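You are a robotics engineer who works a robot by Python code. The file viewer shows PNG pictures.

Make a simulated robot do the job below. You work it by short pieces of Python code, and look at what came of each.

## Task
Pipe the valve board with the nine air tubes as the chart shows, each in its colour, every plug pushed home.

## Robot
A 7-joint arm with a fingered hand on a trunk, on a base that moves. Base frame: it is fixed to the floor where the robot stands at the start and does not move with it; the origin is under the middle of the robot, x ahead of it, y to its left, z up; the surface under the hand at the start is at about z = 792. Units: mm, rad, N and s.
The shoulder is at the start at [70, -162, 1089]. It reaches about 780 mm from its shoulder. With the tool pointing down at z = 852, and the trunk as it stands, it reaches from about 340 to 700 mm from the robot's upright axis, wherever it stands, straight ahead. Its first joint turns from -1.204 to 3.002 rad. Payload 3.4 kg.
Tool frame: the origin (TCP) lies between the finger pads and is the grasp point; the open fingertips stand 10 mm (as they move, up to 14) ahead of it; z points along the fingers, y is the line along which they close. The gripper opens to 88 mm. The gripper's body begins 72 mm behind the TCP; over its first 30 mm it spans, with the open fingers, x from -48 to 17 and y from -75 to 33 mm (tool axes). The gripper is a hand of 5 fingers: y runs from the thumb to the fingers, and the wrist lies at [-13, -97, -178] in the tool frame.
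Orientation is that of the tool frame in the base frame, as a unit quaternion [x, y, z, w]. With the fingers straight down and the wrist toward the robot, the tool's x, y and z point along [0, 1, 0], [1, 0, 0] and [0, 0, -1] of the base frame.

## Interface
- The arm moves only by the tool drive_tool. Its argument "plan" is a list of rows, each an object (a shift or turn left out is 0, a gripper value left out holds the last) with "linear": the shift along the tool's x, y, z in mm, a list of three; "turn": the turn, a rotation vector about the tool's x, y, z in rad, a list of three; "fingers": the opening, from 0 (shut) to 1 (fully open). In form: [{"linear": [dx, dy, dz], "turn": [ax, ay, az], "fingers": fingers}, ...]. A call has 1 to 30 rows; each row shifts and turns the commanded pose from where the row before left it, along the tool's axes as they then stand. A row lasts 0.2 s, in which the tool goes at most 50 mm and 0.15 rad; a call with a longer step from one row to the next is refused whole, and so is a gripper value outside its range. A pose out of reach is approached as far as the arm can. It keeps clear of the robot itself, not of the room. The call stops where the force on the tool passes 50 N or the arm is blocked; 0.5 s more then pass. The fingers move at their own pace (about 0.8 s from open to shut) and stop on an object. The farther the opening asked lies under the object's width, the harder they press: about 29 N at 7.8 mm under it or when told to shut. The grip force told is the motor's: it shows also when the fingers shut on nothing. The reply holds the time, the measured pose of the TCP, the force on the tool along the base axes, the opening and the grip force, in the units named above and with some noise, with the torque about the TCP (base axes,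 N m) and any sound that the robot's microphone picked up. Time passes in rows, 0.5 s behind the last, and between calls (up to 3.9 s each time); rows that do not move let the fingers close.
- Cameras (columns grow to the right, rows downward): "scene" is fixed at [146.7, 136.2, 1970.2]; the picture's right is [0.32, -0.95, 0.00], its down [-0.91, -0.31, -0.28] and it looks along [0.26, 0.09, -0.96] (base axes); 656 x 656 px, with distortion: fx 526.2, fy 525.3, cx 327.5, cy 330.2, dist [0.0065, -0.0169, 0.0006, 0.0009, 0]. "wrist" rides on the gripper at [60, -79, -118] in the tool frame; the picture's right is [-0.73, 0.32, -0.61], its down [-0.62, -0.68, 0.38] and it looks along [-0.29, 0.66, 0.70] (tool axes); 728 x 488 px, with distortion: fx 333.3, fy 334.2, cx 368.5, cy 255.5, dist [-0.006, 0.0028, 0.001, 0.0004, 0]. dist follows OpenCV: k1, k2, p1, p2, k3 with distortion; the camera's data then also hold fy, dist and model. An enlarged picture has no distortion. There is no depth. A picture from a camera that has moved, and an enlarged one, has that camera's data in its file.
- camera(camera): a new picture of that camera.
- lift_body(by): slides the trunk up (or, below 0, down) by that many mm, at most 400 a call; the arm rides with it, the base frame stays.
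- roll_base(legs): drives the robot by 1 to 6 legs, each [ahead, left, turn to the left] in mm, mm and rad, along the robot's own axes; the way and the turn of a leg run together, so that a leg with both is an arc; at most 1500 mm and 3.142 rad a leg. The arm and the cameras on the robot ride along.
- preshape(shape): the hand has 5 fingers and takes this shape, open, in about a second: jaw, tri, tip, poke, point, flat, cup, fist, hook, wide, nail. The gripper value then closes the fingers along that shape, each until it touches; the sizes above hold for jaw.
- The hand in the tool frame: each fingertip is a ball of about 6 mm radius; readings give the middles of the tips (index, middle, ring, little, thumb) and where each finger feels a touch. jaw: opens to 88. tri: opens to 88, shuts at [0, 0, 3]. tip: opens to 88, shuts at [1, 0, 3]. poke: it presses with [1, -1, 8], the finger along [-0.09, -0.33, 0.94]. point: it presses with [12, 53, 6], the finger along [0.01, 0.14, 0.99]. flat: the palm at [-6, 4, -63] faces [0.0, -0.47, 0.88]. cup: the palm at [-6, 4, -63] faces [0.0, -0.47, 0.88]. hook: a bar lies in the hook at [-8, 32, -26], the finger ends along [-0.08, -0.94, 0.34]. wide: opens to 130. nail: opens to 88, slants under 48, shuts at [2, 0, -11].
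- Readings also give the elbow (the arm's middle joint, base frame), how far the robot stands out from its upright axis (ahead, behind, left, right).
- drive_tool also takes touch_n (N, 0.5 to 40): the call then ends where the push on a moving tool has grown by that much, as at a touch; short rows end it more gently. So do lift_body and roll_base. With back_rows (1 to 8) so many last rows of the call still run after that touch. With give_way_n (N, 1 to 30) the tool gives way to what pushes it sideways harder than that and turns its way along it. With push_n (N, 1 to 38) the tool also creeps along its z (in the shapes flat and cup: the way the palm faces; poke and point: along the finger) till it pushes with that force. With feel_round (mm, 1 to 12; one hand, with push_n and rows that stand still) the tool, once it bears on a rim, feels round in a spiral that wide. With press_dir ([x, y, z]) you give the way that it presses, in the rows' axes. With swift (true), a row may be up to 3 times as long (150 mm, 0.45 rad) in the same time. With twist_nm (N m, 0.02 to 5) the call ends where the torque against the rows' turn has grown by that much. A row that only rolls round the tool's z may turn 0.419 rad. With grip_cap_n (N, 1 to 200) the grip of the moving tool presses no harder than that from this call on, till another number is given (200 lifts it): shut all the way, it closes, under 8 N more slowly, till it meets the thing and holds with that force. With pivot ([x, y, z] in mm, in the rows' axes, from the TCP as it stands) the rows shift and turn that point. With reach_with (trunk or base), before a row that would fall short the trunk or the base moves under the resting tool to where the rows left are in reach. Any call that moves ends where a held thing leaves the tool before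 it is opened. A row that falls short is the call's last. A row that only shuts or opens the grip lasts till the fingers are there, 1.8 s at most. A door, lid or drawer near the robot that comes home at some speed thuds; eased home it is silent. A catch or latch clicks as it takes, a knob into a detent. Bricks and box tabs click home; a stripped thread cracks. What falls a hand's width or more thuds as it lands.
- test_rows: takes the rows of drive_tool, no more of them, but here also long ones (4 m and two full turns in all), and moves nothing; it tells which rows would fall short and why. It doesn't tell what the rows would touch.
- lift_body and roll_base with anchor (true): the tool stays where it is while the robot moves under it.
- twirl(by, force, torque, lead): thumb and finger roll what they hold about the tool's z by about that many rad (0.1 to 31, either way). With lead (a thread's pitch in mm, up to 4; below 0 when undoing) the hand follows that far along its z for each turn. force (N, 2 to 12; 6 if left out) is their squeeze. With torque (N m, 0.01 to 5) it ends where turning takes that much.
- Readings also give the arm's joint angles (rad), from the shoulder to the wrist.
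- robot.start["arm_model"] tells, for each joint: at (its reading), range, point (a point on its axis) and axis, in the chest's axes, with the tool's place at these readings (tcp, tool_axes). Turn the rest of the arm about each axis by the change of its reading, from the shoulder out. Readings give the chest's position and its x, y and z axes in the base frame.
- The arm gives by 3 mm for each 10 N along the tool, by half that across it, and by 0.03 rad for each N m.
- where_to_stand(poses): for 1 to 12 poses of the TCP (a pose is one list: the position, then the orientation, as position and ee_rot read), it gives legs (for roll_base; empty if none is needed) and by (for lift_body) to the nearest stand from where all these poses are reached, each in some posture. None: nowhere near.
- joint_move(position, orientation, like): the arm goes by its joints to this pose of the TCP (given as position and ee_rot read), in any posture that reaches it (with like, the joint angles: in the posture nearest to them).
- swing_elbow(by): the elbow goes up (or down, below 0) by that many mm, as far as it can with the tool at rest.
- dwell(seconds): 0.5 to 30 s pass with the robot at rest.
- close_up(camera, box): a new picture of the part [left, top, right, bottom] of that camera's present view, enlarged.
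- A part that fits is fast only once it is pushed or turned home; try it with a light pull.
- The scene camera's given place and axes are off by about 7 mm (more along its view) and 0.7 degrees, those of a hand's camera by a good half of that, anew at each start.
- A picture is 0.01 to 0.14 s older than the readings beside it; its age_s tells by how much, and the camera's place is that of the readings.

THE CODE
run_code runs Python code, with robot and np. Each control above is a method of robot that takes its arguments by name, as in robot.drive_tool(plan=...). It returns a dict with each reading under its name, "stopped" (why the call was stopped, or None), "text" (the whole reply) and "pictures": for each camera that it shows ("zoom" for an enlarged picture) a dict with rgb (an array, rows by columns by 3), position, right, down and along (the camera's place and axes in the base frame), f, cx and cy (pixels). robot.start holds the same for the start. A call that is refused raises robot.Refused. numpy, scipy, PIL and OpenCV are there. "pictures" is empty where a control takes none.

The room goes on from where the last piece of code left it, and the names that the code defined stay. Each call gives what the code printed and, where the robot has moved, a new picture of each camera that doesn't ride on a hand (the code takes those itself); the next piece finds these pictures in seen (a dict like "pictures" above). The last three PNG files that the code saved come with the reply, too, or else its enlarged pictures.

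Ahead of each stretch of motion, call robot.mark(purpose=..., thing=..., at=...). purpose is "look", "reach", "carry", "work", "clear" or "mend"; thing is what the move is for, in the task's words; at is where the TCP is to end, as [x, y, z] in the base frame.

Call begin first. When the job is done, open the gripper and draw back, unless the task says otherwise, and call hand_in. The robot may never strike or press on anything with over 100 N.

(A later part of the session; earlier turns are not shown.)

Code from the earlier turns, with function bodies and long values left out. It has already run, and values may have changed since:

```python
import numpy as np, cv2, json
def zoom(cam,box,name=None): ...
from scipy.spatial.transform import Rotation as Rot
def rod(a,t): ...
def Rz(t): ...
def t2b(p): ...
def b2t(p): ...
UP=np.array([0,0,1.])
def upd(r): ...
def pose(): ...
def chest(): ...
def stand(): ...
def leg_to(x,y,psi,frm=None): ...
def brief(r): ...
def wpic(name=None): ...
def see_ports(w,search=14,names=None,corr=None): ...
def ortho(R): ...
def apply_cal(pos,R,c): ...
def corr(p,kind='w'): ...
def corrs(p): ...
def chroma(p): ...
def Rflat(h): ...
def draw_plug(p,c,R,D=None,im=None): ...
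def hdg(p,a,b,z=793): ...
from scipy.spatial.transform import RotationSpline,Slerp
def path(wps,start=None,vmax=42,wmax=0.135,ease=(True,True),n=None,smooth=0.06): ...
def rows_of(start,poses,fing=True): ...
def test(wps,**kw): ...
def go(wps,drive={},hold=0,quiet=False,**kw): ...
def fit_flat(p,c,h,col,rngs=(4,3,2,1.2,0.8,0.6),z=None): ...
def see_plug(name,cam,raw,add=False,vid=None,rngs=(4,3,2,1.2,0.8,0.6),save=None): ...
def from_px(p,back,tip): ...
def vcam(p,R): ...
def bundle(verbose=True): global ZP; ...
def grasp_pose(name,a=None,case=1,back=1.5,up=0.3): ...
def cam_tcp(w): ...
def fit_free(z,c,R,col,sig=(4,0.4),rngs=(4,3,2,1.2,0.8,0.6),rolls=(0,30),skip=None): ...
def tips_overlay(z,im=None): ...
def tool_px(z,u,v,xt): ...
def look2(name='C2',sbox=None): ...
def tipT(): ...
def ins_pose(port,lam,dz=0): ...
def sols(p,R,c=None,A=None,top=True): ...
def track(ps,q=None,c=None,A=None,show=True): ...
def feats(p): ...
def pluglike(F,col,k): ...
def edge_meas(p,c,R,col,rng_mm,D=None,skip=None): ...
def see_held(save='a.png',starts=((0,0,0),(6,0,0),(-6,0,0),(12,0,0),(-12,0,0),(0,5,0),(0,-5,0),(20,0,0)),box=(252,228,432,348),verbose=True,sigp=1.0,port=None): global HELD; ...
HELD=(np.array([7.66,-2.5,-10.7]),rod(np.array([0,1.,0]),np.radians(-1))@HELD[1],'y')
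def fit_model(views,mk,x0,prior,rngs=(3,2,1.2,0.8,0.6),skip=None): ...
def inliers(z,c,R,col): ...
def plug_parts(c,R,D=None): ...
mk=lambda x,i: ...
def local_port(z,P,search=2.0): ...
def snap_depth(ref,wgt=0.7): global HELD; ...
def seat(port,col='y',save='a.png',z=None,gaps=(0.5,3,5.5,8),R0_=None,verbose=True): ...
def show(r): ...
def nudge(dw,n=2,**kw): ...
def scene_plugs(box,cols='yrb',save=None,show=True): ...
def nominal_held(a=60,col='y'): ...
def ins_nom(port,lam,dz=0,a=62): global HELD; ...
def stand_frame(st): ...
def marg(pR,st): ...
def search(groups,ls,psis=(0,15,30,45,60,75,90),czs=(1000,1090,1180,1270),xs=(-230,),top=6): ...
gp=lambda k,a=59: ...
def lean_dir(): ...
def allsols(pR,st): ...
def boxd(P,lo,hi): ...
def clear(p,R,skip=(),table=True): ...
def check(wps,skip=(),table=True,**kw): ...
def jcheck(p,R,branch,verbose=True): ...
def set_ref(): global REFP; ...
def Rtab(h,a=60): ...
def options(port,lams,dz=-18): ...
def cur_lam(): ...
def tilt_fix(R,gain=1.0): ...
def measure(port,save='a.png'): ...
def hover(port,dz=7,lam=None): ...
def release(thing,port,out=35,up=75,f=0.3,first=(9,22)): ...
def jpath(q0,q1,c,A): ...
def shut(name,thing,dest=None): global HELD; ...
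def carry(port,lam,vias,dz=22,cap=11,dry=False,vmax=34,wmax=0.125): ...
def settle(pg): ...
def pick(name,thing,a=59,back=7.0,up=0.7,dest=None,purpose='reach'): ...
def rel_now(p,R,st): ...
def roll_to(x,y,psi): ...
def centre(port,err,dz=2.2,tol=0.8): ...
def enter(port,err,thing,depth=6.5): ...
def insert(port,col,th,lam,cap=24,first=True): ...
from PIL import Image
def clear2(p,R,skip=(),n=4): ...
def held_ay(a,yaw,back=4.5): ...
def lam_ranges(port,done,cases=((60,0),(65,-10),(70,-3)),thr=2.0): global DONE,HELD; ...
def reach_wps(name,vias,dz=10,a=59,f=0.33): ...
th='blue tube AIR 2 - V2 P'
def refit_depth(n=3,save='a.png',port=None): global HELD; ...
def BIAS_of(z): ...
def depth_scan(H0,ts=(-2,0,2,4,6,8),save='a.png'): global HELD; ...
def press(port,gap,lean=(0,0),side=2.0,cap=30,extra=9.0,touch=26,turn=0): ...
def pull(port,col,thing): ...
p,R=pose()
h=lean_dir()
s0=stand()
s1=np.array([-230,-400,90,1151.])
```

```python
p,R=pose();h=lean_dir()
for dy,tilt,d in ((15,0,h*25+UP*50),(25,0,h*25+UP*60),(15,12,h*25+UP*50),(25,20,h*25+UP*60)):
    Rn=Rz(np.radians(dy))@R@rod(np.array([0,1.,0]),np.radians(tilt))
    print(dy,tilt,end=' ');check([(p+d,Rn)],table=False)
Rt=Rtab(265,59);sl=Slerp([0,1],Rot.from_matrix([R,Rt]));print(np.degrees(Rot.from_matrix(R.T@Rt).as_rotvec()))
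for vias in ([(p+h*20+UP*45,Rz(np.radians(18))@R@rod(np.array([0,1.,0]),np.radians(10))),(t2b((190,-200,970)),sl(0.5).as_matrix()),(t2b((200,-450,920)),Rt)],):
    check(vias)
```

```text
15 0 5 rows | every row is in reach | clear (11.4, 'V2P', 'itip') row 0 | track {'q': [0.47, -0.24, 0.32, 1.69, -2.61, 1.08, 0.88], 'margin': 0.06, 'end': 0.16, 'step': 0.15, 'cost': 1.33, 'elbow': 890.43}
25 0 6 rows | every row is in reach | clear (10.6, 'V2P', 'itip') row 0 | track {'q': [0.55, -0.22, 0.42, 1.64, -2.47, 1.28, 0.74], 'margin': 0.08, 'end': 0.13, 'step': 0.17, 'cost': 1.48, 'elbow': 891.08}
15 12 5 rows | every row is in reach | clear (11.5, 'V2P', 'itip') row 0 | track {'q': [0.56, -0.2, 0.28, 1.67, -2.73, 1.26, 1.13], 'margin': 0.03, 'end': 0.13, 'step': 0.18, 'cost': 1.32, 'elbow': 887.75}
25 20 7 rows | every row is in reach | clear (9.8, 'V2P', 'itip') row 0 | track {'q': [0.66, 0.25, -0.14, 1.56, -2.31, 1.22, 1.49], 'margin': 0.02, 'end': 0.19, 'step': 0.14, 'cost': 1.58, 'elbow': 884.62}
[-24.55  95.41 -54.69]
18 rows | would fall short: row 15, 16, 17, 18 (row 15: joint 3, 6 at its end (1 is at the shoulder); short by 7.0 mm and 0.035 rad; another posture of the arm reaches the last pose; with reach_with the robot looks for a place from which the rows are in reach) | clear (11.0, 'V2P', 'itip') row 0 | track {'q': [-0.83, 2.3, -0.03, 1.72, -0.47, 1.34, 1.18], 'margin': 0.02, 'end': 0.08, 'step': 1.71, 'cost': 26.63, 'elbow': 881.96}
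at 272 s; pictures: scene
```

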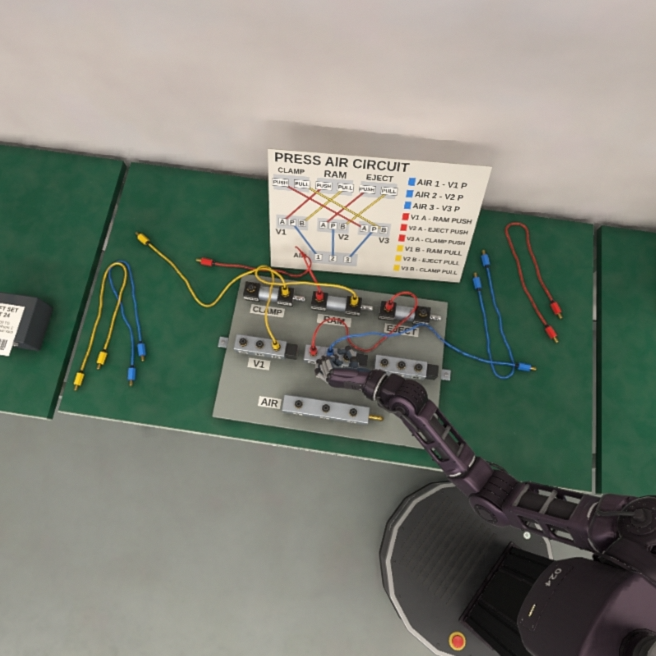

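```python
p,R=pose();h=lean_dir();end=p+h*30+UP*65
robot.mark(purpose='clear',thing=th,at=end.tolist())
r=go([(p+h*17+UP*22,Rz(np.radians(8))@R),(end,Rz(np.radians(22))@R@rod(np.array([0,1.,0]),np.radians(6)))],vmax=26)
P1=t2b((205,-450,890));R1=Rtab(270,59)
q1=jcheck(P1,R1,'norm')
Image.fromarray(wpic()['rgb']).save('a.png')
```

```text
time: 273.4 | position: [389.6, 196.0, 940.6] | force: [0.4, 0.1, 0.3] | torque: [-0.03, 0.03, -0.03] | opening: 26.3 | grip_force: 0.1 | joint angles: [0.511, 0.213, -0.108, 1.679, -2.379, 1.002, 1.36] | stopped: None
    joints allow a turn about the tool's z of : [1.047, -2.793]
   off [ 1.26  1.1  -0.5 ] [ 0.18  0.27 -0.08]
norm q [-0.96  2.39 -0.04  1.68 -0.43  1.26  1.05] margin 0.15 dq [-1.47  2.17  0.07  0.01  1.95  0.26 -0.31] clear (-8.0, 'V3', 'iPIP') 5 min elbow 896.0
[[ 189.  -18.  941.   80. -417.  900.]
 [ 244. -150.  827.  131. -535.  906.]
 [ 274. -291.  781.  170. -631.  966.]
 [ 285. -403.  792.  201. -676. 1061.]
 [ 279. -465.  833.  225. -657. 1161.]
 [ 254. -474.  873.  236. -579. 1233.]
 [ 205. -450.  889.  224. -468. 1255.]]
at 273 s; pictures: scene, a.png
```

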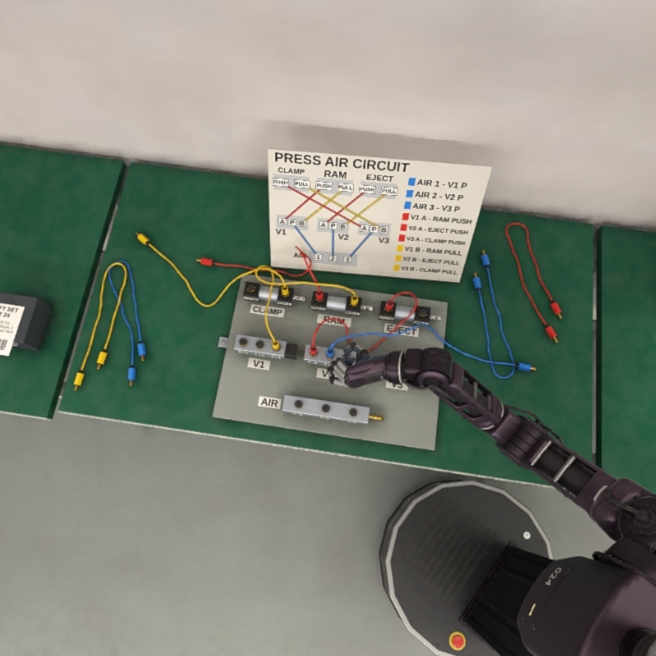

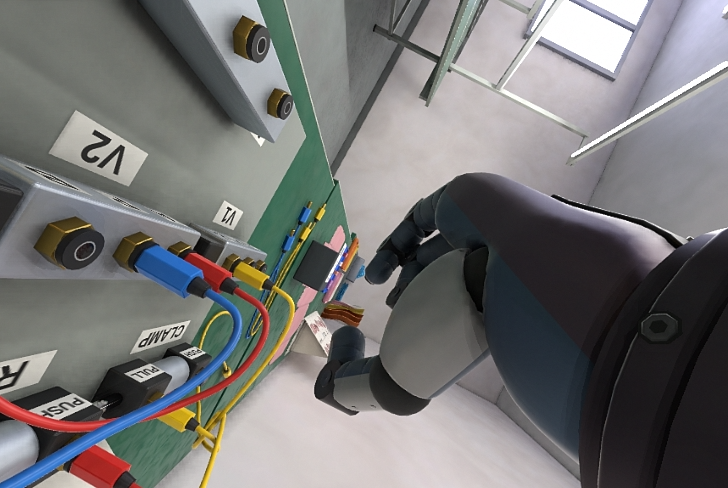

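```python
p,R=pose()
for P,hh,a in (((190,-480,880),240,59),((170,-460,890),250,65),((170,-460,890),270,70),((160,-450,880),255,59)):
    Rt=Rtab(hh,a);sl=Slerp([0,1],Rot.from_matrix([R,Rt]))
    for via,s in (((170,-250,960),0.3),((150,-300,950),0.45)):
        print(P,hh,a,via,end=' ');check([(t2b(via),sl(s).as_matrix()),(t2b(P),Rt)])
```

```text
(190, -480, 880) 240 59 (170, -250, 960) 17 rows | every row is in reach | clear (76.8, 'V2P', 'ttip') row 0 | track {'q': [-0.71, 1.93, -0.08, 1.72, -0.57, 1.27, 1.49], 'margin': 0.14, 'end': 0.14, 'step': 0.22, 'cost': 2.85, 'elbow': 904.85}
(190, -480, 880) 240 59 (150, -300, 950) 16 rows | every row is in reach | clear (76.5, 'V2P', 'ttip') row 0 | track {'q': [-0.71, 1.93, -0.08, 1.72, -0.57, 1.27, 1.49], 'margin': 0.14, 'end': 0.14, 'step': 0.24, 'cost': 3.33, 'elbow': 905.03}
(170, -460, 890) 250 65 (170, -250, 960) 16 rows | would fall short: row 14 (row 14: joint 6 at its end (1 is at the shoulder); short by 18.0 mm and 0.105 rad; another posture of the arm reaches the last pose; with reach_with the robot looks for a place from which the rows are in reach) | clear (77.1, 'V2P', 'ttip') row 0 | track {'q': [-0.67, 1.86, 0.08, 1.87, -0.76, 1.29, 1.58], 'margin': 0.13, 'end': 0.13, 'step': 0.45, 'cost': 3.37, 'elbow': 904.78}
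(170, -460, 890) 250 65 (150, -300, 950) 16 rows | would fall short: row 14 (row 14: joint 6 at its end (1 is at the shoulder); short by 17.0 mm and 0.105 rad; another posture of the arm reaches the last pose; with reach_with the robot looks for a place from which the rows are in reach) | clear (76.3, 'V2P', 'ttip') row 0 | track {'q': [-0.67, 1.86, 0.08, 1.87, -0.76, 1.29, 1.58], 'margin': 0.13, 'end': 0.13, 'step': 0.22, 'cost': 2.81, 'elbow': 905.06}
(170, -460, 890) 270 70 (170, -250, 960) 16 rows | would fall short: row 14, 15, 16 (row 14: joint 3, 6 at its end (1 is at the shoulder); short by 9.0 mm and 0.052 rad; another posture of the arm reaches the last pose; with reach_with the robot looks for a place from which the rows are in reach) | clear (77.0, 'V2P', 'ttip') row 0 | track {'q': [-0.73, 2.08, 0.01, 1.94, -0.72, 1.2, 1.25], 'margin': 0.17, 'end': 0.22, 'step': 0.64, 'cost': 4.75, 'elbow': 904.89}
(170, -460, 890) 270 70 (150, -300, 950) 16 rows | would fall short: row 13 (row 13: joint 6 at its end (1 is at the shoulder); short by 20.0 mm and 0.105 rad; another posture of the arm reaches the last pose; with reach_with the robot looks for a place from which the rows are in reach) | clear (76.3, 'V2P', 'ttip') row 0 | track {'q': [-0.73, 2.08, 0.01, 1.94, -0.72, 1.2, 1.25], 'margin': 0.16, 'end': 0.22, 'step': 0.53, 'cost': 4.3, 'elbow': 905.19}
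(160, -450, 880) 255 59 (170, -250, 960) 17 rows | every row is in reach | clear (76.8, 'V2P', 'ttip') row 0 | track {'q': [-0.91, 2.14, 0.08, 1.83, -0.55, 1.19, 1.41], 'margin': 0.22, 'end': 0.22, 'step': 0.81, 'cost': 6.62, 'elbow': 905.02}
(160, -450, 880) 255 59 (150, -300, 950) 16 rows | every row is in reach | clear (76.6, 'V2P', 'ttip') row 0 | track {'q': [-0.91, 2.14, 0.08, 1.83, -0.55, 1.19, 1.41], 'margin': 0.18, 'end': 0.22, 'step': 0.72, 'cost': 6.13, 'elbow': 905.25}
at 273 s; pictures: scene
```

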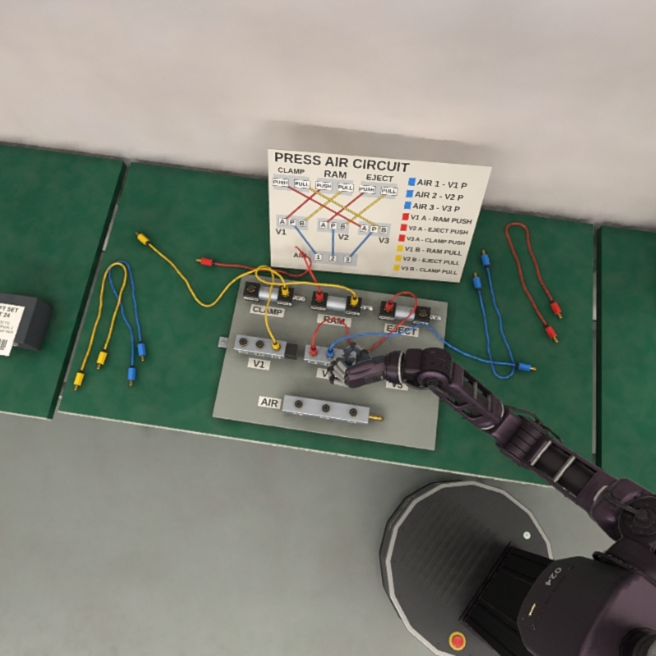

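```python
p,R=pose();Rt=Rtab(242,59);sl=Slerp([0,1],Rot.from_matrix([R,Rt]))
robot.mark(purpose='reach',thing=th,at=grasp_pose('b2b',a=59,back=7,up=0.7)[0].tolist())
wps=[(t2b((170,-250,960)),sl(0.3).as_matrix(),0.33),(t2b((195,-470,872)),Rt,0.33)]
if check(wps):
    r=go(wps)
    s=stand();legs=[];f=s[:3];tgt=np.array([-231,-400,90.])
    for i in (1,2):
        t=s[:3]+(tgt-s[:3])*i/2;legs.append(leg_to(*t,frm=f));f=t
    r=upd(robot.roll_base(legs=legs,anchor=True));brief(r);print(stand(),b2t(pose()[0]))
    w=wpic('a.png');see_plug('b2b','wrist',w)
    check(reach_wps('b2b',[]))
```

```text
17 rows | would fall short: row 16, 17 (row 16: joint 3, 6 at its end (1 is at the shoulder); short by 9.0 mm and 0.035 rad; another posture of the arm reaches the last pose; with reach_with the robot looks for a place from which the rows are in reach) | clear (76.8, 'V2P', 'ttip') row 0 | track {'q': [-0.85, 1.95, 0.06, 1.68, -0.57, 1.28, 1.47], 'margin': 0.13, 'end': 0.13, 'step': 0.45, 'cost': 3.7, 'elbow': 904.87}
at 273 s; pictures: scene
```

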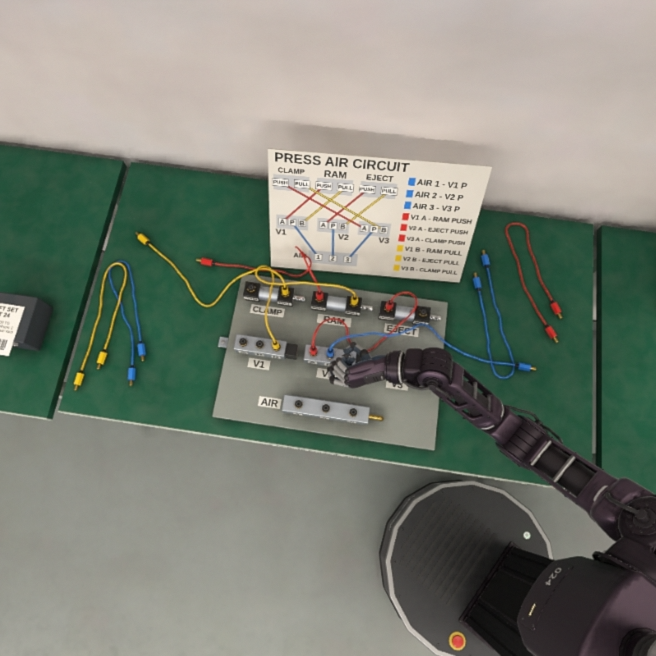

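```python
def roll_anch(v,l,psi,n=2):
    s=stand();legs=[];f=s[:3];tgt=np.array([v,l,psi],float)
    for i in range(1,n+1):
        t=s[:3]+(tgt-s[:3])*i/n;legs.append(leg_to(*t,frm=f));f=t
    r=upd(robot.roll_base(legs=legs,anchor=True));brief(r);print(stand(),b2t(pose()[0]));return r
p,R=pose();Rt=Rtab(235,59);sl=Slerp([0,1],Rot.from_matrix([R,Rt]))
wps=[(t2b((170,-250,960)),sl(0.3).as_matrix(),0.33),(t2b((182,-475,878)),Rt,0.33)]
if check(wps):
    r=go(wps)
    r=roll_anch(-231,-400,90)
    w=wpic('a.png');see_plug('b2b','wrist',w)
    check(reach_wps('b2b',[]))
```

```text
17 rows | every row is in reach | clear (76.7, 'V2P', 'ttip') row 0 | track {'q': [-0.64, 1.87, -0.09, 1.75, -0.6, 1.24, 1.59], 'margin': 0.17, 'end': 0.17, 'step': 0.24, 'cost': 2.9, 'elbow': 904.78}
time: 277.4 | position: [463.2, -255.1, 879.0] | force: [-0.5, 0.1, -0.4] | torque: [0.04, 0.02, 0.02] | opening: 28.0 | grip_force: 0.2 | joint angles: [-0.611, 1.737, 0.01, 1.761, -0.74, 1.333, 1.728] | stopped: None
    joints allow a turn about the tool's z of : [1.571, -0.698]
   off [ 0.37 -0.45  1.  ] [-0.12 -0.14 -0.14]
time: 282.7 | position: [464.3, -255.1, 878.5] | force: [-1.4, 0.5, -0.7] | torque: [0.02, 0.03, 0.01] | opening: 28.0 | grip_force: 0.1 | joint angles: [0.194, 2.007, -2.086, 1.672, 0.051, 1.133, 0.431] | stopped: None
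[-230.25 -401.01   90.61 1150.2 ] [ 183.37 -475.7   878.5 ]
b2b wrist [ 541.69 -214.94  787.  ] -80.3 d [0. 0.] 0.0 (0, None, 0.0)
8 rows | every row is in reach | clear (10.6, 'table', 'ttip') row 7 | track {'q': [0.12, 1.71, -1.74, 1.32, -0.44, 1.13, 0.51], 'margin': 0.25, 'end': 0.28, 'step': 0.13, 'cost': 0.44, 'elbow': 1164.3}
at 283 s; pictures: scene, a.png
```

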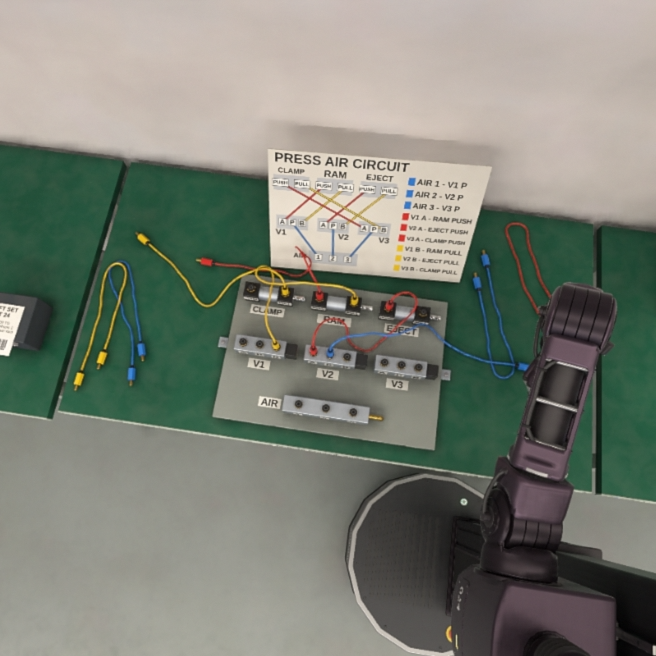

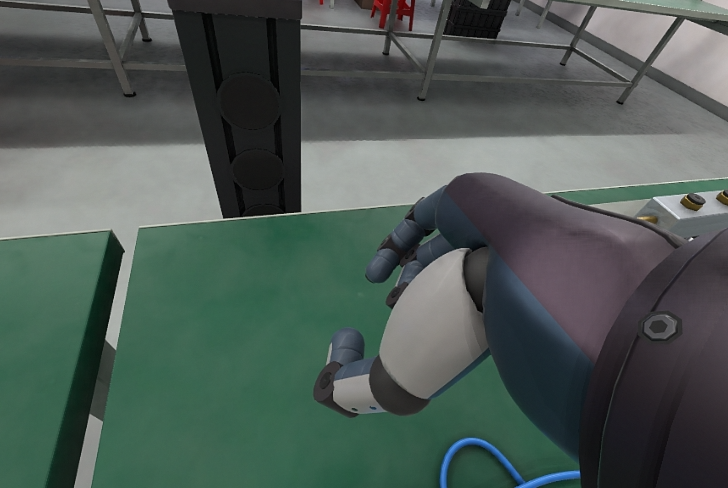

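```python
r=go(reach_wps('b2b',[]),quiet=True,hold=1);show(r);print(r['joint angles'])
Image.fromarray(wpic()['rgb']).save('b.png')
if not r['stopped']:
    ok=pick('b2b',th,dest=ins_nom('AIR2',255,22)[0])
```

```text
[541.5, -212.1, 787.8] [0.1, 0.3, -0.9] 0.0 28.0 None [0.5, 19.7, -11.2] [1.6, -20.8, -11.4] {}
[0.073, 1.717, -1.703, 1.335, -0.428, 1.117, 0.497]
b2b wrist [ 543.56 -215.63  787.  ] -81.5 d [ 1.87 -0.69] -1.3 (96, 0.09, -0.13)
[542.6, -210.7, 779.3] [0.9, -0.5, -0.6] 0.0 28.0 None [0.5, 19.7, -11.2] [1.6, -20.8, -11.4] {}
off [-0.29  2.45  2.11]
[544.0, -212.1, 777.4] [0.0, 0.4, 2.4] 0.0 28.1 stopped in row 1: the force on the tool changed by as much as was asked; the commanded pose now lies on the row's line, as far along as the tool got [0.5, 19.7, -11.2] [1.6, -20.8, -11.4] {'touch': [None, [-9.4, 0.2, -19.9], None, None, None], 'stopped in row 1': "the force on the tool changed by as much as was asked; the commanded pose now lies on the row's line, as far along as the tool got"}
[544.0, -212.0, 777.5] [0.2, -0.2, 2.0] 4.5 13.6 None [1.8, 11.8, -9.8] [2.2, -14.3, -10.7] {'mean force': [0.14, 0.33, 1.9], 'touch': [[2.7, 6.7, -10.8], [-7.6, 3.1, -19.5], None, None, [1.5, -9.2, -11.4]]}
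[542.4, -212.8, 789.7] [0.2, 0.1, 0.3] 4.2 10.9 None [2.7, 9.9, -11.5] [2.2, -14.3, -10.7] {'touch': [[3.0, 6.1, -11.3], None, None, None, [2.2, -9.5, -11.3]]}
held c [ 10.05  -2.86 -11.65] a 62.3 yaw 0.2 hexx [-0.09 -0.98  0.19] tip [33.96 -2.78  0.88] +- [0.11 0.18 0.35] (96, 0.03, -0.23) [76, 75, 74, 73, 69] | world axis [ 0.14 -0.99  0.06]
pinch on axis [  4.19  -2.88 -14.72] behind centre 6.6
deeper than the tips by 3.6
at 290 s; pictures: scene, b.png, a.png
```

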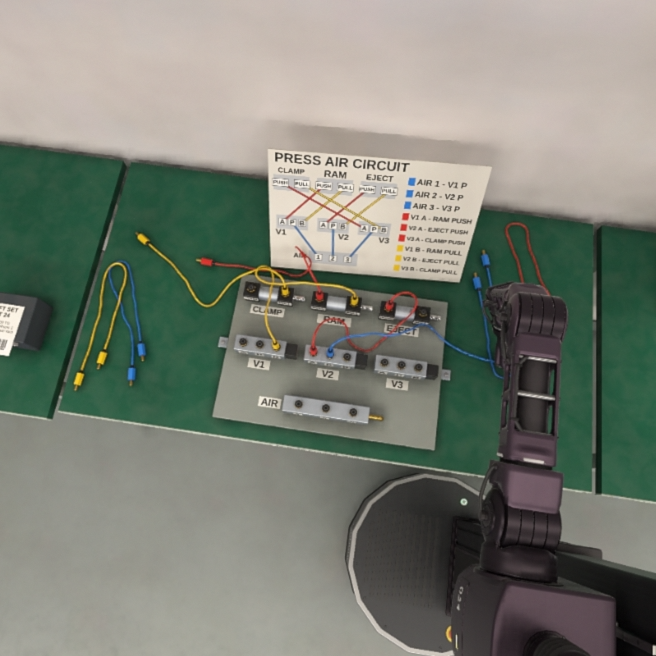

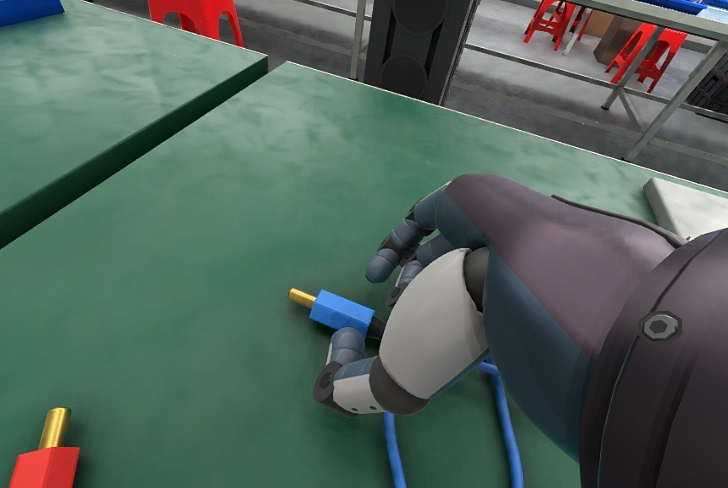

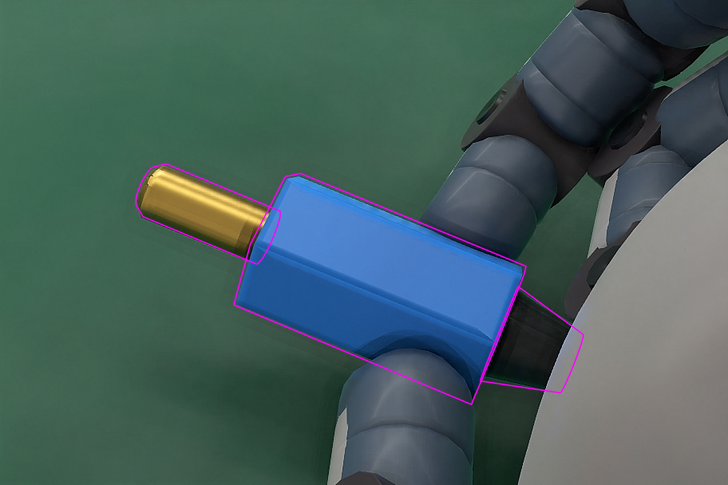

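```python
depth_scan(HELD,ts=(0,1.5,3,4.5));set_ref()
p,R=pose()
for st in [(-229,-620,70,1150),(-229,-600,75,1090),(-229,-650,60,1090),(-229,-620,75,1120),(-229,-560,80,1150)]:
    print(st,'r1a',[(s[0],s[1]) for s in allsols(gp('r1a',82),st)],'lift',[(s[0],s[1],s[2].round(1).tolist()) for s in allsols((t2b((130,-420,950)),R@rod(np.array([0,1.,0]),np.radians(-20))),st)])
    for lam in (225,245,262): print('    AIR2',lam,[(s[0],s[1],s[2].round(1).tolist()) for s in allsols(ins_nom('AIR2',lam,-14,70),st)])
    for lam in (190,215): print('    V3A',lam,[(s[0],s[1],s[2].round(1).tolist()) for s in allsols(ins_nom('V3A',lam,-14,68),st)])
p1,R1=ins_pose('AIR2',255,22);sl=Slerp([0,1],Rot.from_matrix([R,R1]))
for vias in ([((190,-425,900),0.1),((70,-350,1010),0.4),((30,-170,1020),0.8)],[((190,-425,900),0.05),((70,-350,1010),0.15),((10,-170,1040),0.6)]):
    check([(t2b(v),sl(f).as_matrix()) for v,f in vias]+[(p1,R1)],table=False)
```

```text
0 [ 10.05  -2.86 -11.66] a 62.3 yaw 0.2 (97, 0.03, -0.23) 75
1.5 [  9.84  -2.08 -10.34] a 63.1 yaw 0.1 (99, 0.05, -0.34) 74
3 [ 9.53 -1.28 -9.09] a 64.1 yaw -0.4 (97, 0.05, -0.34) 73
4.5 [ 9.19 -0.47 -7.85] a 64.8 yaw -1.0 (99, 0.06, -0.3) 70
pinch on axis [  4.2   -2.89 -14.73] behind centre 6.6
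(-229, -620, 70, 1150) r1a [('norm', 0.19), ('flip+', 0.15)] lift [('norm', 0.33, [-0.6, 2.2, 0.0, 2.0, -0.4, 1.1, 1.3]), ('flip+', 0.25, [-0.6, 2.1, 0.2, 2.0, 2.6, -1.2, -1.7])]
    AIR2 225 [('norm', 0.09, [1.3, 0.5, -2.0, 1.3, 2.8, 0.7, -2.4]), ('flip-', 0.84, [1.0, 0.5, -1.4, 1.3, -0.3, -0.6, 0.2])]
    AIR2 245 [('norm', 0.74, [1.2, 0.6, -1.8, 1.2, 1.9, 0.2, -1.8]), ('flip-', 0.74, [1.2, 0.6, -1.8, 1.2, -1.2, -0.2, 1.3]), ('flip+', 0.74, [1.0, 0.6, -1.3, 1.2, 0.8, -0.1, -1.0])]
    AIR2 262 [('norm', 0.48, [1.3, 0.5, -2.0, 0.9, 0.7, 0.5, -0.5]), ('flip-', 0.43, [1.3, 0.5, -2.1, 0.9, -2.3, -0.5, 2.6]), ('flip+', 0.38, [0.7, 0.3, -0.3, 0.9, 1.6, -0.9, -2.6])]
    V3A 190 [('norm', 0.04, [0.8, 0.7, -1.1, 1.6, 2.8, 1.1, -3.0]), ('flip-', 0.35, [0.6, 0.6, -0.8, 1.6, -0.4, -1.1, -0.0]), ('flip+', 0.18, [1.6, 0.5, -2.4, 1.6, 0.1, -1.2, 1.0])]
    V3A 215 [('norm', 0.16, [1.6, 0.8, -2.4, 1.6, 2.7, 0.8, -2.0]), ('flip-', 0.87, [0.4, 0.7, -0.6, 1.6, -0.0, -0.5, -0.5])]
(-229, -600, 75, 1090) r1a [('norm', 0.18), ('flip-', 0.13), ('flip+', 0.13)] lift [('norm', 0.23, [-0.2, 2.3, -0.4, 2.0, -0.3, 1.2, 1.2]), ('flip+', 0.16, [-0.1, 2.2, -0.3, 2.0, 2.7, -1.2, -1.8])]
    AIR2 225 [('flip-', 0.71, [0.8, 0.7, -1.1, 1.6, -0.1, -0.7, -0.2])]
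    AIR2 245 [('norm', 0.48, [1.5, 0.8, -2.1, 1.5, 2.3, 0.4, -2.0]), ('flip-', 0.98, [1.1, 0.8, -1.5, 1.5, -0.0, -0.2, 0.0]), ('flip+', 0.98, [1.0, 0.8, -1.3, 1.5, 0.2, -0.2, -0.3])]
    AIR2 262 [('norm', 0.88, [1.3, 0.8, -1.7, 1.3, 0.1, 0.3, -0.1]), ('flip-', 0.49, [1.5, 0.8, -2.0, 1.3, -2.3, -0.3, 2.5]), ('flip+', 0.69, [0.8, 0.7, -0.8, 1.3, 1.9, -0.5, -2.3])]
    V3A 190 [('flip-', 0.14, [0.7, 0.9, -1.0, 1.8, -0.2, -1.3, 0.1]), ('flip+', 0.1, [1.7, 0.8, -2.4, 1.8, 0.1, -1.3, 0.9])]
    V3A 215 [('norm', 0.07, [1.8, 1.0, -2.5, 1.9, 2.8, 0.9, -2.2]), ('flip-', 0.64, [1.3, 1.1, -1.8, 1.9, -0.3, -0.8, 0.5]), ('flip+', 0.64, [0.4, 1.0, -0.6, 1.9, 0.0, -0.7, -0.2])]
(-229, -650, 60, 1090) r1a [('norm', 0.17), ('flip+', 0.15)] lift [('norm', 0.13, [-0.8, 2.4, 0.4, 1.8, -0.3, 1.3, 1.4]), ('flip+', 0.1, [-0.8, 2.3, 0.6, 1.8, 2.7, -1.3, -1.6])]
    AIR2 225 [('flip-', 0.59, [1.3, 0.2, -1.6, 1.1, -0.1, -0.5, 0.2]), ('flip+', 0.57, [1.1, 0.2, -1.3, 1.1, 0.0, -0.5, -0.2])]
    AIR2 245 [('norm', 0.48, [1.4, 0.2, -2.0, 0.9, 1.5, 0.2, -1.1]), ('flip-', 0.48, [1.4, 0.2, -2.0, 0.9, -1.7, -0.2, 2.1]), ('flip+', 0.48, [1.2, 0.3, -1.5, 0.9, 2.1, -0.1, -2.1])]
    AIR2 262 [('norm', 0.07, [1.5, 0.0, -2.5, 0.5, 0.9, 0.7, -0.2]), ('flip-', 0.07, [1.5, 0.0, -2.5, 0.5, -2.2, -0.7, 2.9]), ('flip+', 0.07, [1.2, 0.1, -1.3, 0.5, 2.6, -0.7, -2.9])]
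    V3A 190 [('norm', 0.05, [1.7, 0.2, -2.5, 1.4, -2.8, 1.0, -2.1]), ('flip-', 0.3, [1.0, 0.4, -1.2, 1.4, -0.2, -1.1, 0.0]), ('flip+', 0.31, [1.6, 0.3, -2.2, 1.4, 0.2, -1.1, 0.8])]
    V3A 215 [('flip-', 0.81, [1.1, 0.6, -1.4, 1.5, -0.0, -0.6, 0.0]), ('flip+', 0.8, [1.0, 0.6, -1.3, 1.5, 0.0, -0.6, -0.1])]
(-229, -620, 75, 1120) r1a [('norm', 0.17), ('flip+', 0.14)] lift [('norm', 0.29, [-0.3, 2.2, -0.2, 2.0, -0.3, 1.1, 1.2]), ('flip+', 0.21, [-0.3, 2.1, -0.2, 2.0, 2.7, -1.2, -1.8])]
    AIR2 225 [('norm', 0.01, [1.6, 0.5, -2.3, 1.5, 2.8, 0.8, -2.2]), ('flip-', 0.81, [0.8, 0.6, -1.0, 1.5, -0.1, -0.6, -0.3])]
    AIR2 245 [('norm', 0.71, [0.7, 0.6, -0.8, 1.4, -2.2, 0.3, 1.7]), ('flip-', 0.91, [1.1, 0.7, -1.5, 1.4, -0.6, -0.2, 0.6]), ('flip+', 0.91, [1.0, 0.7, -1.3, 1.4, 0.2, -0.1, -0.3])]
    AIR2 262 [('norm', 0.69, [1.3, 0.7, -1.8, 1.1, 0.5, 0.4, -0.4]), ('flip-', 0.46, [1.4, 0.7, -2.0, 1.1, -2.3, -0.4, 2.5]), ('flip+', 0.56, [0.7, 0.5, -0.6, 1.1, 1.8, -0.7, -2.4])]
    V3A 190 [('flip-', 0.23, [0.6, 0.8, -0.9, 1.7, -0.3, -1.2, 0.1]), ('flip+', 0.14, [1.6, 0.7, -2.3, 1.7, 0.1, -1.3, 0.9])]
    V3A 215 [('norm', 0.11, [1.6, 0.9, -2.4, 1.7, 2.7, 0.8, -2.2]), ('flip-', 0.77, [0.6, 1.0, -0.8, 1.7, -0.1, -0.6, -0.1])]
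(-229, -560, 80, 1150) r1a [('norm', 0.1), ('flip-', 0.01), ('flip+', 0.06)] lift [('norm', 0.35, [0.1, 2.2, -0.8, 2.2, -0.5, 1.1, 1.2]), ('flip+', 0.31, [0.2, 2.1, -0.8, 2.2, 2.6, -1.1, -1.9])]
    AIR2 225 [('norm', 0.15, [1.3, 0.8, -2.1, 1.7, 2.7, 0.9, -2.4]), ('flip-', 0.78, [0.4, 0.7, -0.7, 1.7, -0.2, -0.6, -0.3])]
    AIR2 245 [('norm', 0.67, [1.2, 1.0, -1.9, 1.6, 2.2, 0.4, -2.1]), ('flip-', 0.89, [1.0, 1.0, -1.6, 1.6, -0.8, -0.3, 0.8]), ('flip+', 0.89, [0.5, 0.9, -0.9, 1.6, 0.2, -0.2, -0.5])]
    AIR2 262 [('norm', 0.99, [1.0, 1.0, -1.5, 1.4, 0.3, 0.3, -0.5]), ('flip-', 0.64, [1.3, 1.0, -1.9, 1.4, -2.2, -0.4, 2.2]), ('flip+', 0.59, [0.4, 0.7, -0.4, 1.4, 1.8, -0.6, -2.4])]
    V3A 190 [('norm', 0.07, [0.3, 1.0, -0.7, 1.9, 2.8, 1.2, -2.9]), ('flip-', 0.28, [0.2, 0.8, -0.4, 1.9, -0.4, -1.1, -0.0])]
    V3A 215 [('norm', 0.3, [1.3, 1.3, -2.1, 1.9, 2.6, 0.9, -2.3]), ('flip-', 0.61, [0.9, 1.3, -1.5, 1.9, -0.5, -0.8, 0.7])]
20 rows | would fall short: row 9, 10, 11, 12, 13 (row 9: joint 2, 4, 6 at its end (1 is at the shoulder); short by 20.0 mm and 0.07 rad; another posture of the arm reaches the last pose; with reach_with the robot looks for a place from which the rows are in reach) | clear (49.7, 'AIR2', 'ttip') row 19 | track None
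21 rows | would fall short: row 10, 11, 12, 13, 14, 15 (row 10: joint 2, 4 at its end (1 is at the shoulder); short by 19.0 mm and 0.07 rad; another posture of the arm reaches the last pose; with reach_with the robot looks for a place from which the rows are in reach) | clear (49.7, 'AIR2', 'ttip') row 20 | track None
at 290 s; pictures: scene, a.png, b.png
```

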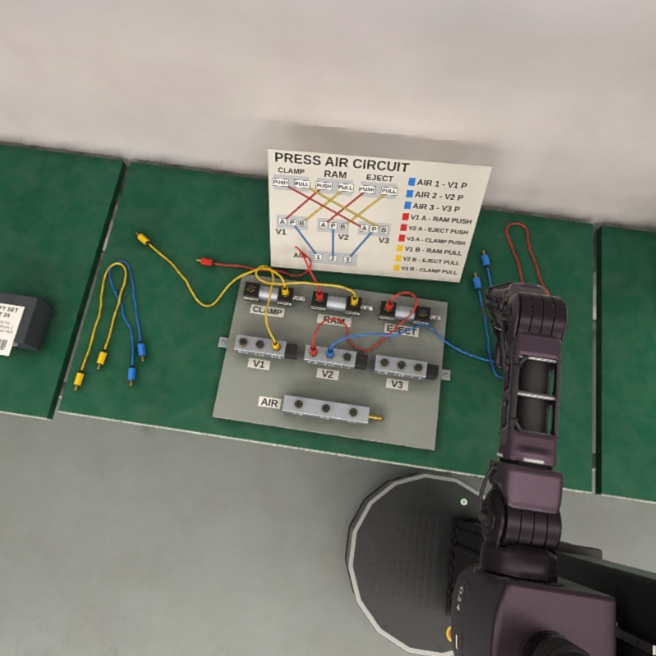

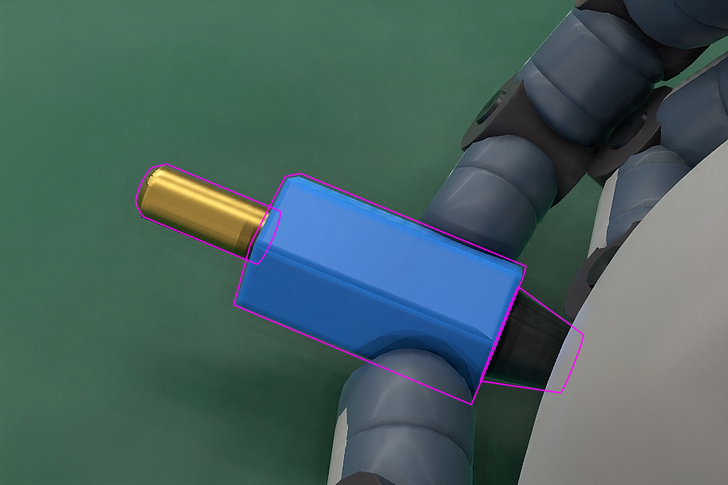

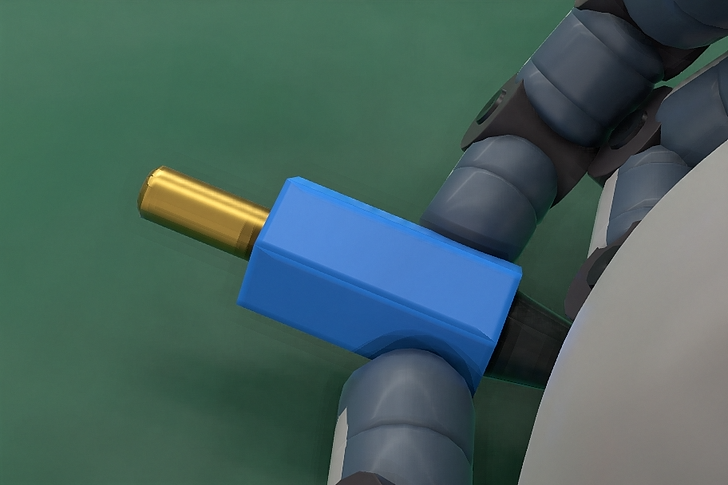

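```python
st=(-229,-620,72,1150);c_,A_s=stand_frame(st)
PL=t2b((150,-428,935));RL=sl(0.15).as_matrix()
check([(p+[0,0,40],R),(PL,RL)])
q0=allsols((PL,RL),st)[0][2];print(q0)
for lam in (245,255):
  p1,R1=ins_pose('AIR2',lam,22);s2=Slerp([0,1],Rot.from_matrix([RL,R1]))
  for vias in ([((45,-365,1005),0.3),((10,-170,1010),0.8)],[((45,-365,1005),0.5),((10,-170,1010),0.95)]):
    _,ps=path([(t2b(v),s2(f).as_matrix()) for v,f in vias]+[(p1,R1)],start=(PL,RL),vmax=34,wmax=0.125)
    print(lam,track(ps,q0,c_,A_s,show=False))
```

```text
7 rows | every row is in reach | clear (27.5, 'table', 'ttip') row 0 | track {'q': [0.17, 2.39, -1.77, 2.16, -0.4, 0.89, 0.4], 'margin': 0.18, 'end': 0.18, 'step': 0.22, 'cost': 0.83, 'elbow': 1177.8}
[-0.62  2.26 -0.09  1.88 -0.36  1.11  1.23]
245 {'q': array([ 0.84,  0.53, -0.82,  1.29, -2.06,  0.48,  1.67]), 'margin': np.float64(0.046583344673309046), 'end': np.float64(0.803889351543631), 'step': np.float64(1.383240115092285), 'cost': np.float64(14.697588490792873), 'elbow': np.float64(979.3552672049606)}
245 {'q': array([ 0.71,  0.38, -0.47,  1.29, -2.15,  0.68,  1.46]), 'margin': np.float64(0.012358822172083173), 'end': np.float64(0.7130021635079573), 'step': np.float64(0.5183590370010398), 'cost': np.float64(6.108491947459007), 'elbow': np.float64(940.1596852117444)}
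255 {'q': array([ 0.82,  0.48, -0.66,  1.17, -1.68,  0.65,  1.13]), 'margin': np.float64(0.038963870280259716), 'end': np.float64(0.7198581575779128), 'step': np.float64(1.383936550595153), 'cost': np.float64(14.57413891539452), 'elbow': np.float64(973.9211154037749)}
255 {'q': array([ 0.75,  0.36, -0.41,  1.17, -1.86,  0.8 ,  1.09]), 'margin': np.float64(0.0709423894244483), 'end': np.float64(0.6098786141841619), 'step': np.float64(0.5313975625812057), 'cost': np.float64(5.451285217021719), 'elbow': np.float64(942.5557303297921)}
at 290 s; pictures: scene
```

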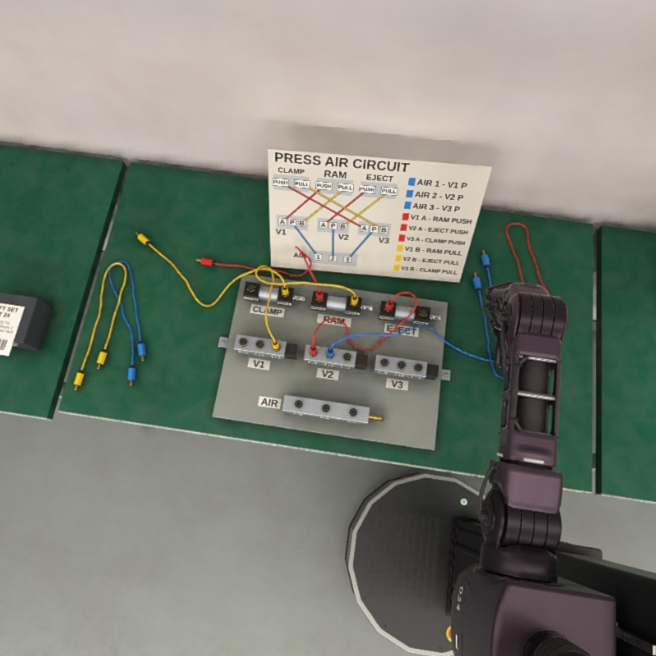

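```python
print([(s[0],s[1]) for s in allsols(gp('r1a',88),(-245,-620,72,1150))],[(s[0],s[1]) for s in allsols(gp('r1a',88),(-245,-620,72,1100))])
robot.mark(purpose='carry',thing=th,at=ins_pose('AIR2',255,22)[0].tolist())
r=go([(p+[0,0,40],R),(PL,RL)],drive=dict(grip_cap_n=19),vmax=32,quiet=True);show(r)
r=roll_anch(-245,-620,72);show(r)
z=see_held('a.png');set_ref()
p,R=pose()
for lam in (245,255):
  p1,R1=ins_pose('AIR2',lam,22);s2=Slerp([0,1],Rot.from_matrix([R,R1]))
  for vias in ([((45,-365,1005),0.3),((10,-170,1010),0.8)],[((45,-365,1005),0.5),((10,-170,1010),0.95)],[((50,-370,985),0.1),((0,-190,1000),0.5)]):
    print(lam,end=' ');check([(t2b(v),s2(f).as_matrix()) for v,f in vias]+[(p1,R1)],table=False,vmax=34,wmax=0.125)
```

```text
[('norm', 0.24), ('flip+', 0.19)] [('norm', 0.21), ('flip-', 0.05), ('flip+', 0.19)]
[424.4, -213.6, 934.3] [0.1, 0.6, -0.4] 8.7 7.8 None [3.1, 7.5, -10.9] [2.2, -14.3, -10.7] {'touch': [[2.4, 5.0, -11.1], None, None, None, [1.7, -10.7, -10.0]]}
time: 298.1 | position: [425.3, -220.2, 933.7] | force: [-0.7, 0.3, -0.3] | torque: [0.05, -0.01, 0.0] | opening: 7.9 | grip_force: 9.2 | joint angles: [-0.653, 2.351, -0.173, 1.813, -0.234, 1.115, 1.082] | stopped: None
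    touch : [[3.2, 5.6, -11.3], None, None, None, [2.5, -8.8, -10.1]]
[-246.62 -625.21   71.46 1152.5 ] [ 151.09 -434.5   933.7 ]
[425.3, -220.2, 933.7] [-0.7, 0.3, -0.3] 9.2 7.9 None [3.1, 7.5, -10.9] [1.4, -13.5, -10.6] {'touch': [[3.2, 5.6, -11.3], None, None, None, [2.5, -8.8, -10.1]]}
held c [  9.99  -2.51 -10.75] a 68.1 yaw -2.2 hexx [-0.15 -0.95  0.27] tip [35.02 -3.56 -0.68] +- [0.19 0.4  0.59] (99, 0.02, -0.1) [88, 88, 88, 86, 86] | world axis [ 0.14 -0.99 -0.08]
pinch on axis [  3.29  -2.23 -13.44] behind centre 7.2
245 19 rows | would fall short: row 15, 16, 17, 18, 19 (row 15: joint 1, 2 at its end (1 is at the shoulder); short by 11.0 mm and 0.017 rad; another posture of the arm reaches the last pose; with reach_with the robot looks for a place from which the rows are in reach) | clear (37.9, 'AIR', 'cam') row 18 | track {'q': [1.04, 0.63, -1.3, 1.23, -2.07, 0.09, 1.96], 'margin': 0.03, 'end': 0.78, 'step': 1.27, 'cost': 13.36, 'elbow': 1007.99}
245 21 rows | would fall short: row 17, 18, 19, 20, 21 (row 17: joint 1, 2 at its end (1 is at the shoulder); short by 24.0 mm and 0.017 rad; another posture of the arm reaches the last pose; with reach_with the robot looks for a place from which the rows are in reach) | clear (37.9, 'AIR', 'cam') row 20 | track {'q': [0.67, 0.33, -0.37, 1.23, -2.04, 0.59, 1.22], 'margin': 0.03, 'end': 0.73, 'step': 0.21, 'cost': 5.13, 'elbow': 926.36}
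245 19 rows | would fall short: row 15, 16, 17, 18, 19 (row 15: joint 1, 2 at its end (1 is at the shoulder); short by 9.0 mm and 0.017 rad; another posture of the arm reaches the last pose; with reach_with the robot looks for a place from which the rows are in reach) | clear (37.9, 'AIR', 'cam') row 18 | track {'q': [1.04, 0.63, -1.3, 1.23, -2.07, 0.09, 1.96], 'margin': 0.01, 'end': 0.78, 'step': 1.81, 'cost': 25.57, 'elbow': 1025.86}
255 19 rows | would fall short: row 15, 16, 17, 18, 19 (row 15: joint 1, 2 at its end (1 is at the shoulder); short by 10.0 mm and 0.017 rad; another posture of the arm reaches the last pose; with reach_with the robot looks for a place from which the rows are in reach) | clear (41.2, 'AIR', 'cam') row 18 | track {'q': [0.73, 0.35, -0.38, 1.1, -1.69, 0.72, 0.86], 'margin': 0.02, 'end': 0.65, 'step': 1.27, 'cost': 13.22, 'elbow': 943.96}
255 21 rows | would fall short: row 17, 18, 19, 20, 21 (row 17: joint 1, 2 at its end (1 is at the shoulder); short by 20.0 mm and 0.0 rad; another posture of the arm reaches the last pose; with reach_with the robot looks for a place from which the rows are in reach) | clear (41.2, 'AIR', 'cam') row 20 | track {'q': [0.72, 0.31, -0.3, 1.1, -1.76, 0.77, 0.85], 'margin': 0.1, 'end': 0.64, 'step': 0.2, 'cost': 4.33, 'elbow': 928.57}
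255 19 rows | would fall short: row 14, 15, 16, 17, 18, 19 (row 14: joint 1 at its end (1 is at the shoulder); short by 7.0 mm and 0.017 rad; another posture of the arm reaches the last pose; with reach_with the robot looks for a place from which the rows are in reach) | clear (41.2, 'AIR', 'cam') row 18 | track {'q': [0.77, 0.43, -0.54, 1.1, -1.56, 0.62, 0.87], 'margin': 0.0, 'end': 0.65, 'step': 1.81, 'cost': 25.98, 'elbow': 963.48}
at 298 s; pictures: scene, a.png
```

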